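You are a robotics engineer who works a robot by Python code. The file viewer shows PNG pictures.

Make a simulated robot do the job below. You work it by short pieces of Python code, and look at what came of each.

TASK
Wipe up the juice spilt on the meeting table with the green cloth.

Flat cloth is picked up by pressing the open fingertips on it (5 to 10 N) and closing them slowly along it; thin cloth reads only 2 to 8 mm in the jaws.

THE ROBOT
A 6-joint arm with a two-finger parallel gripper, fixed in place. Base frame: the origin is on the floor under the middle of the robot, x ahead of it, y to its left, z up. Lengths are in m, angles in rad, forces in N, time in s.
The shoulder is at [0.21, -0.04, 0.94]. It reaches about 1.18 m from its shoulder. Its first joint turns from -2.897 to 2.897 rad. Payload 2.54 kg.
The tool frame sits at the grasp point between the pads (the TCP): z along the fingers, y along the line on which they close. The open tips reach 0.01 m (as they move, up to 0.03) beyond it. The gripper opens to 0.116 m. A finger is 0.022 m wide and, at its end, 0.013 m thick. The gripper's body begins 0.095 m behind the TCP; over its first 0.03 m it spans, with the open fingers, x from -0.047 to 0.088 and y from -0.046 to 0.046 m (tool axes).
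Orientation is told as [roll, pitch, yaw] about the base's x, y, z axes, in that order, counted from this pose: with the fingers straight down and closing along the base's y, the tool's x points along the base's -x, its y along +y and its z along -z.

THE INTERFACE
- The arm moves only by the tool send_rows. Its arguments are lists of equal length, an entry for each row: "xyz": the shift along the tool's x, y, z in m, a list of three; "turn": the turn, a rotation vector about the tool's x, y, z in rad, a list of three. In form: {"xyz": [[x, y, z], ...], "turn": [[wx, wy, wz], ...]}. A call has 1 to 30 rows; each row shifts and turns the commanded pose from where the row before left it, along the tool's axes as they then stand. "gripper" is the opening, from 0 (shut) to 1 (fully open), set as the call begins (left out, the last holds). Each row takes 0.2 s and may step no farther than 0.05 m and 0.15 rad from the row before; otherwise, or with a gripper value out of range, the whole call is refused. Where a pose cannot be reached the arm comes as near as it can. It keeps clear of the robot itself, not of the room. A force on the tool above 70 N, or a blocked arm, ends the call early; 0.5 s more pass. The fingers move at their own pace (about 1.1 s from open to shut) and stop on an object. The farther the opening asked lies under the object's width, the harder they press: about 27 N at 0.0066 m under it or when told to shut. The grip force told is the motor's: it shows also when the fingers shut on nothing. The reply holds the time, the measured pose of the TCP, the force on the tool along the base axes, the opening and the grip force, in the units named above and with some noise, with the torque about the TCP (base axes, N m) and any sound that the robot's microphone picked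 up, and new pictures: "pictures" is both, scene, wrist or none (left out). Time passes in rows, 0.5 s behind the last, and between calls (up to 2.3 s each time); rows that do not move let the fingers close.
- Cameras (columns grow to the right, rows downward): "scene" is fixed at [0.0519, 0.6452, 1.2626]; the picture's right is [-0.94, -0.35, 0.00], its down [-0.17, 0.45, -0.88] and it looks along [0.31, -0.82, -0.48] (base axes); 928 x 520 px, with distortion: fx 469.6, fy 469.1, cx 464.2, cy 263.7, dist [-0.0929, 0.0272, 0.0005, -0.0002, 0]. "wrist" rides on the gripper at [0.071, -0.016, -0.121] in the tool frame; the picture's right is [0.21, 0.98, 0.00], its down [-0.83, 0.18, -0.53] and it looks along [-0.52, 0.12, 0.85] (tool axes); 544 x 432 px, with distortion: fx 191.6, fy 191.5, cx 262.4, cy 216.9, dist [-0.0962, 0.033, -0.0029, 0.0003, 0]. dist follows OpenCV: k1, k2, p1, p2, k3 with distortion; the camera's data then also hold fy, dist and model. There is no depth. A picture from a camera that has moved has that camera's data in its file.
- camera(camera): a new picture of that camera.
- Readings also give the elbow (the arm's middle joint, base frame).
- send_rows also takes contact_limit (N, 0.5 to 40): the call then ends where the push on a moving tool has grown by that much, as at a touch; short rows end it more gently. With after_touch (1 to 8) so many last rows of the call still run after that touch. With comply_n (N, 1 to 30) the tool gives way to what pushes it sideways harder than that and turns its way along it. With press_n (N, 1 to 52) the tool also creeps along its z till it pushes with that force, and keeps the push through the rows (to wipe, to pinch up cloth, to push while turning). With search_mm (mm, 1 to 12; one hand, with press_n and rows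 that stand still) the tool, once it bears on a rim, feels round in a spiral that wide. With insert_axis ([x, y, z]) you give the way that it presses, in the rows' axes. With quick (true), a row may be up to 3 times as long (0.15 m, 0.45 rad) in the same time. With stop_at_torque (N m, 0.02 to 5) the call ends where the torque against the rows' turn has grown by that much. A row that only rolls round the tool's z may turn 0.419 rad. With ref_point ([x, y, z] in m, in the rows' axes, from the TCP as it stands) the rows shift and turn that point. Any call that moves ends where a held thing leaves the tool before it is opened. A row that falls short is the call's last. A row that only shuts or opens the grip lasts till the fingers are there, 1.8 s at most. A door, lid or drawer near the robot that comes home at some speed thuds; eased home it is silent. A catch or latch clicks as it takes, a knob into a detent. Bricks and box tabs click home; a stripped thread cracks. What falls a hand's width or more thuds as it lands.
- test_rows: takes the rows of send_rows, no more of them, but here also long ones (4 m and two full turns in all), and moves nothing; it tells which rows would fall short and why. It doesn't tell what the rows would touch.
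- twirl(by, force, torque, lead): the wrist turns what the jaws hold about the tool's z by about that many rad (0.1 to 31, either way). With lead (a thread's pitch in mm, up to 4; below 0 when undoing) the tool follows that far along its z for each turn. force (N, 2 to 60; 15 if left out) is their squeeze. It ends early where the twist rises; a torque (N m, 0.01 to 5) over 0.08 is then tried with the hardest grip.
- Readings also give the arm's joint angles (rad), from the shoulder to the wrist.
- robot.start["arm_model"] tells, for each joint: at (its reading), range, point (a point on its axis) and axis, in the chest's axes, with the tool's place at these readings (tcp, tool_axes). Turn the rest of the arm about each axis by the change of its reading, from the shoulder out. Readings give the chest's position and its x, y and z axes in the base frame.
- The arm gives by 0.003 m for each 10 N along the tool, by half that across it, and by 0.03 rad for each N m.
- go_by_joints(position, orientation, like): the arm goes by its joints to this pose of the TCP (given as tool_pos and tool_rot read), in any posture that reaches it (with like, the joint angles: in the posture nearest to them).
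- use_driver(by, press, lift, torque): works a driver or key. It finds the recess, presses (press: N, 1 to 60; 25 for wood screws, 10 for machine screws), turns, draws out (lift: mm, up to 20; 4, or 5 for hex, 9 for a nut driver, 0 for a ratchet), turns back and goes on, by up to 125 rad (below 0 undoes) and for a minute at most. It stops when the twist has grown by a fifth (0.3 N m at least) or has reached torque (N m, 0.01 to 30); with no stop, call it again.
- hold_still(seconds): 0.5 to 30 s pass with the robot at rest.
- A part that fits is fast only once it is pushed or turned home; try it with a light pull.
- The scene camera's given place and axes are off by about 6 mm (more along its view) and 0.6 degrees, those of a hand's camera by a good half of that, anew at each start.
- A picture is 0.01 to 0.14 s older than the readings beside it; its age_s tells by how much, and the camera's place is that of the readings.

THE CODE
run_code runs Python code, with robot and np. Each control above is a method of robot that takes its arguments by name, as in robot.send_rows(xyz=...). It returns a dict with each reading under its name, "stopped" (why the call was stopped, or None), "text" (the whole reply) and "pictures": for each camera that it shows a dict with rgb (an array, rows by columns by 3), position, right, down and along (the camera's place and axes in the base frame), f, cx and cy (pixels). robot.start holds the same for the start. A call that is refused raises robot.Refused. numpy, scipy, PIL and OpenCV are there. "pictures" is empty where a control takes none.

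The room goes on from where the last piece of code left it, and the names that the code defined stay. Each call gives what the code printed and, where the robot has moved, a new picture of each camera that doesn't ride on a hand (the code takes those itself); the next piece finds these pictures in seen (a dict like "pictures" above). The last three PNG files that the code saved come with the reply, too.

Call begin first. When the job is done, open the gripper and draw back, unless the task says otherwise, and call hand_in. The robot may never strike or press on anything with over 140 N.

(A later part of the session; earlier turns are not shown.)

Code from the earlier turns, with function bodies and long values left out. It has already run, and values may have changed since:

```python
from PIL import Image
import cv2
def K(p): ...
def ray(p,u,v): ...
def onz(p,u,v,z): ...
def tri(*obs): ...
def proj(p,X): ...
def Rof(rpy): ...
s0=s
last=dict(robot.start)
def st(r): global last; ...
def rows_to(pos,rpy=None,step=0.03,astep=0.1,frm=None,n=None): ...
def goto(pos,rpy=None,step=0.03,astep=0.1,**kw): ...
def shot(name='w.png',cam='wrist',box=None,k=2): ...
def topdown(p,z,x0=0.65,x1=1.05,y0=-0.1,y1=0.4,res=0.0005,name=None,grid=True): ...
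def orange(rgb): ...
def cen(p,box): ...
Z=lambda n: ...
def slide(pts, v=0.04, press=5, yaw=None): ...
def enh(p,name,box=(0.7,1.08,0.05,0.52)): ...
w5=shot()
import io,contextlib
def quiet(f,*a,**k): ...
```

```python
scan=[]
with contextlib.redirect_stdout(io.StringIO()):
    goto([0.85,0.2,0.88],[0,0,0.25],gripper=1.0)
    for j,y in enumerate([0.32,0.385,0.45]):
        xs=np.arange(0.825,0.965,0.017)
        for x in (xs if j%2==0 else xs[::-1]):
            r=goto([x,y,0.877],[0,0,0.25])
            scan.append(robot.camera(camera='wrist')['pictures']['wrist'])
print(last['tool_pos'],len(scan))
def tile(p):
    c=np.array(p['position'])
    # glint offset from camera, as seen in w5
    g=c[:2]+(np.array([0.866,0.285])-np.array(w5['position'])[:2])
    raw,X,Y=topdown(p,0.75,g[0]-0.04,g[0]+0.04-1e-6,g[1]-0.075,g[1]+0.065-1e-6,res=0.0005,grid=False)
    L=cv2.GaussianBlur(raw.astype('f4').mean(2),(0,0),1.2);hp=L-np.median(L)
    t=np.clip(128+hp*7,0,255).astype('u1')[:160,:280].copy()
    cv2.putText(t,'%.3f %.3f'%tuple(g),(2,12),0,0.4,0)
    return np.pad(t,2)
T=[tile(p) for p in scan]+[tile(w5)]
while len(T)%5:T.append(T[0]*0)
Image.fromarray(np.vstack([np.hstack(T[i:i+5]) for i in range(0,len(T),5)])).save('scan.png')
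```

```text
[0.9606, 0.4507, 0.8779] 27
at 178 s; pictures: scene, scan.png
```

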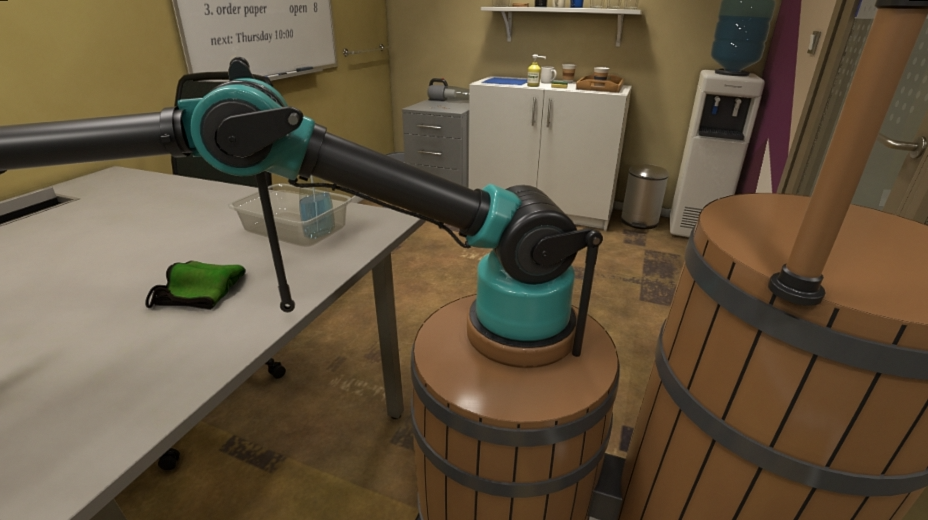

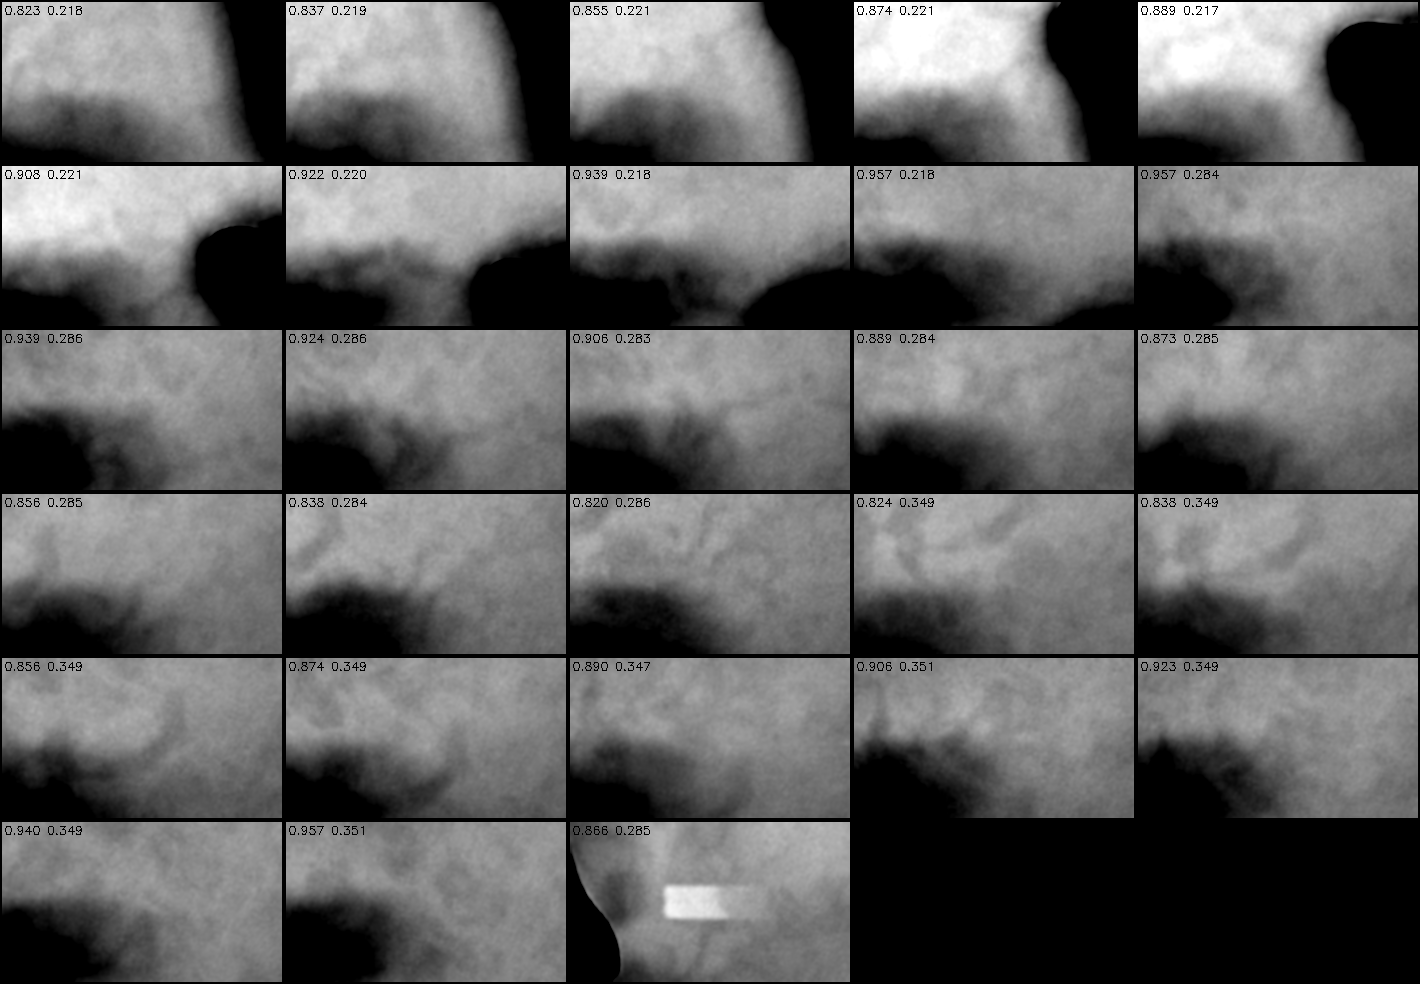

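```python
quiet(goto,[0.80,0.25,1.10],[0,0,0])
w6=shot('w0.png',k=2)
quiet(goto,[0.50,0.13,1.05],[0,0,0])
s2=shot('s0.png','scene',(0,110,440,520),3)
a=s0['rgb'].astype('f4');b=s2['rgb'].astype('f4')
Image.fromarray(np.clip(np.abs(a-b)*4,0,255).astype('u1')).save('d.png')
```

```text
t 180.6 pos [0.7993, 0.2481, 1.099] rot [0.003, -0.002, 0.004] F [0.5, 0.0, 0.1] T [0.0, 0.02, 0.0] w 0.1162 gf 0.0 stopped None
t 183.6 pos [0.5004, 0.1298, 1.0476] rot [0.002, 0.0, 0.003] F [0.1, 0.2, 0.1] T [0.04, -0.04, 0.03] w 0.1162 gf 0.0 stopped None
at 184 s; pictures: scene, w0.png, s0.png, d.png
```

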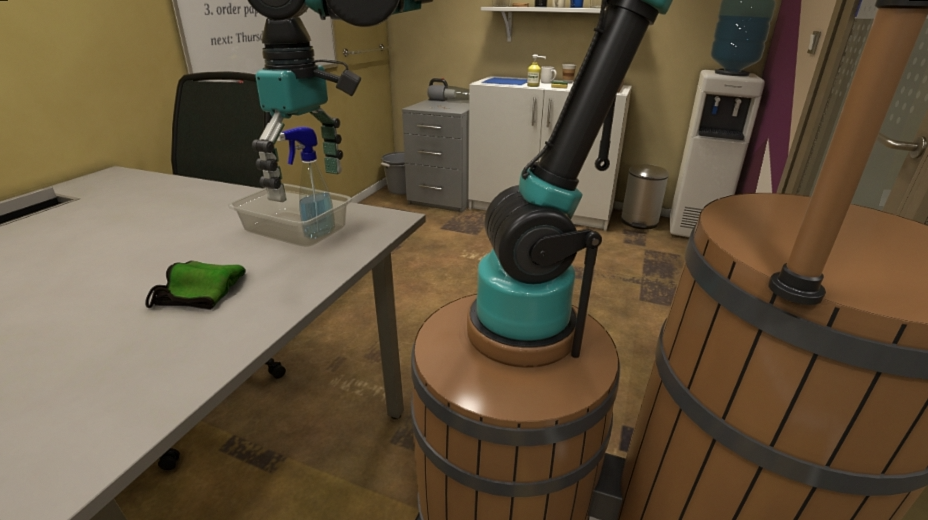

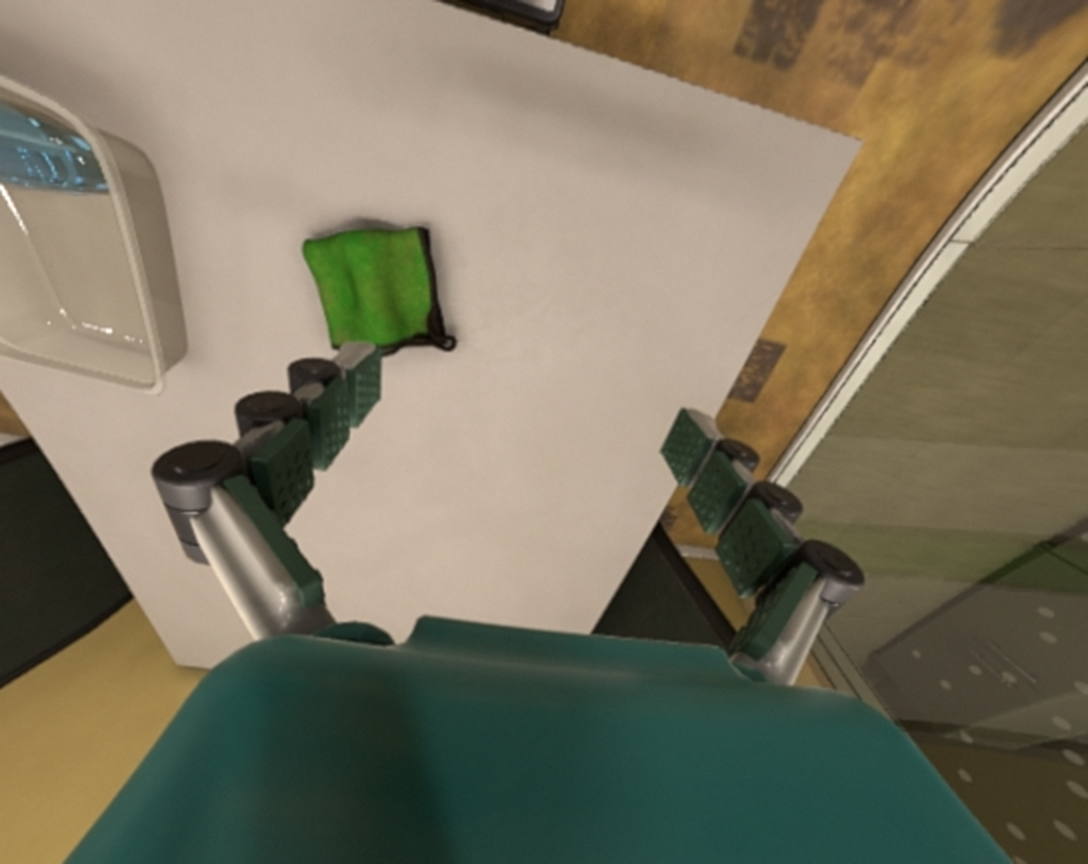

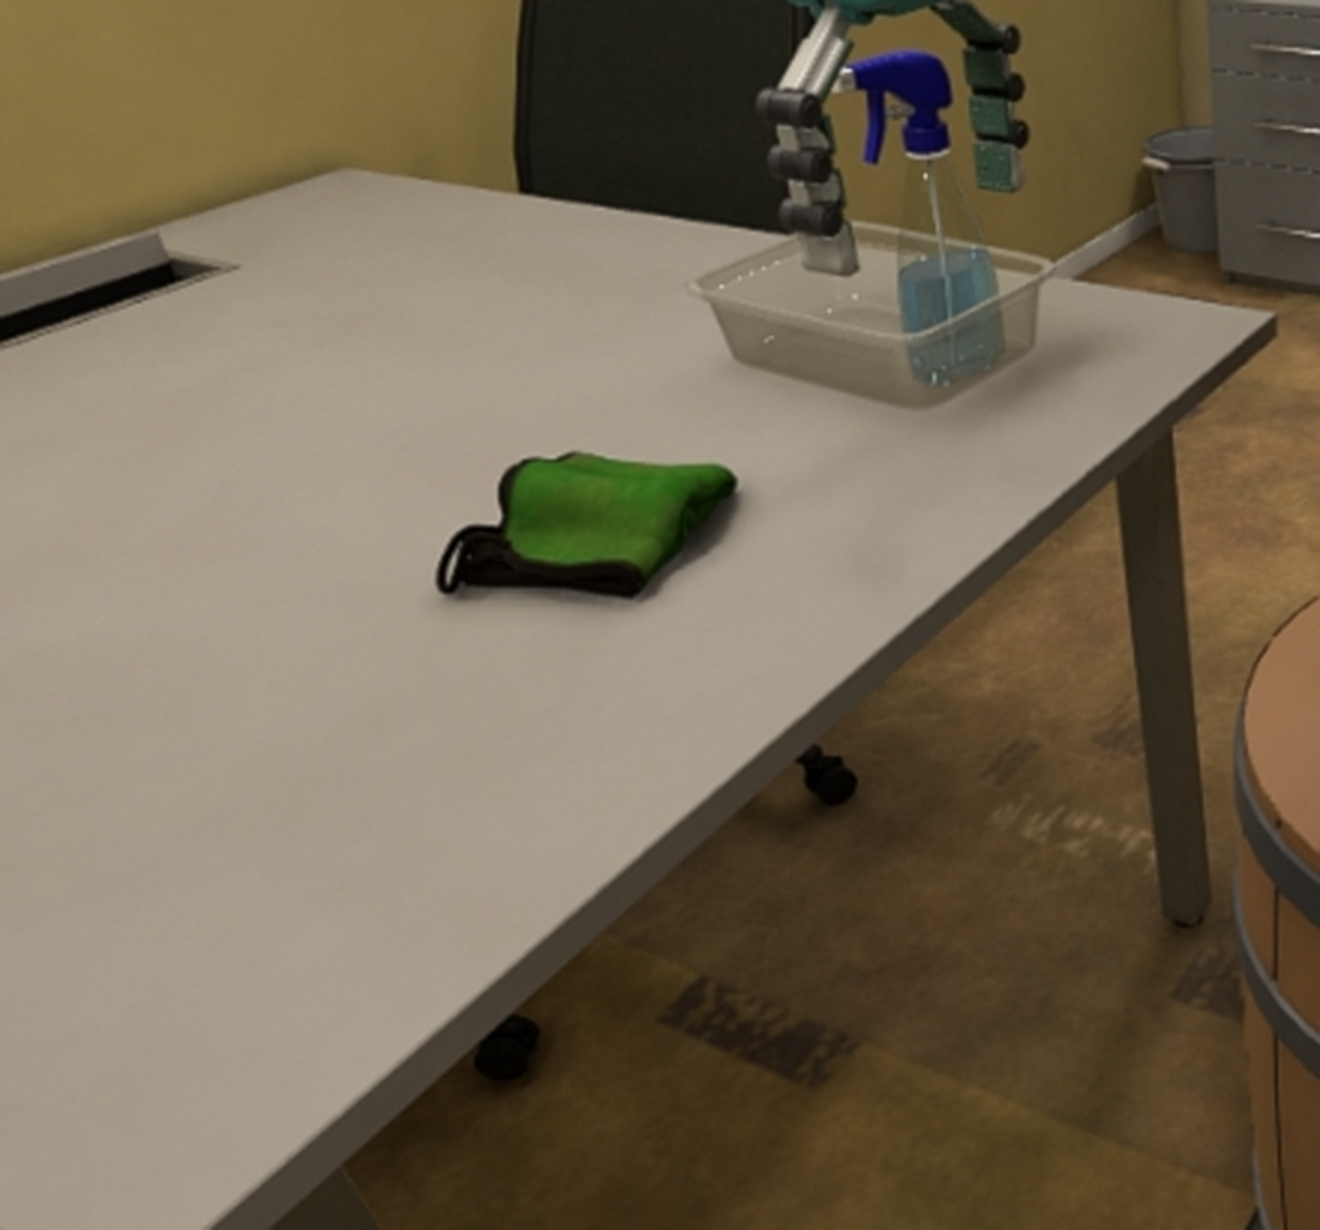

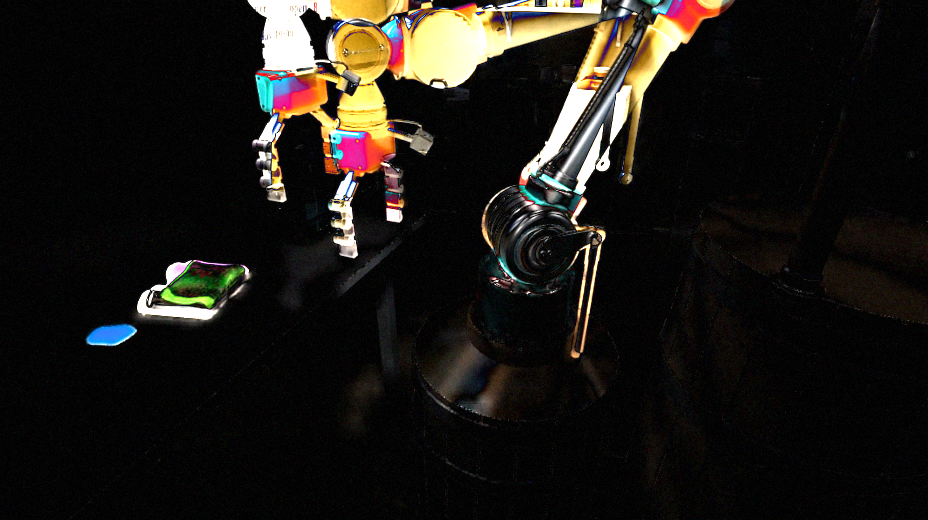

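Request:
hand_in()

```text
Handed in.
```

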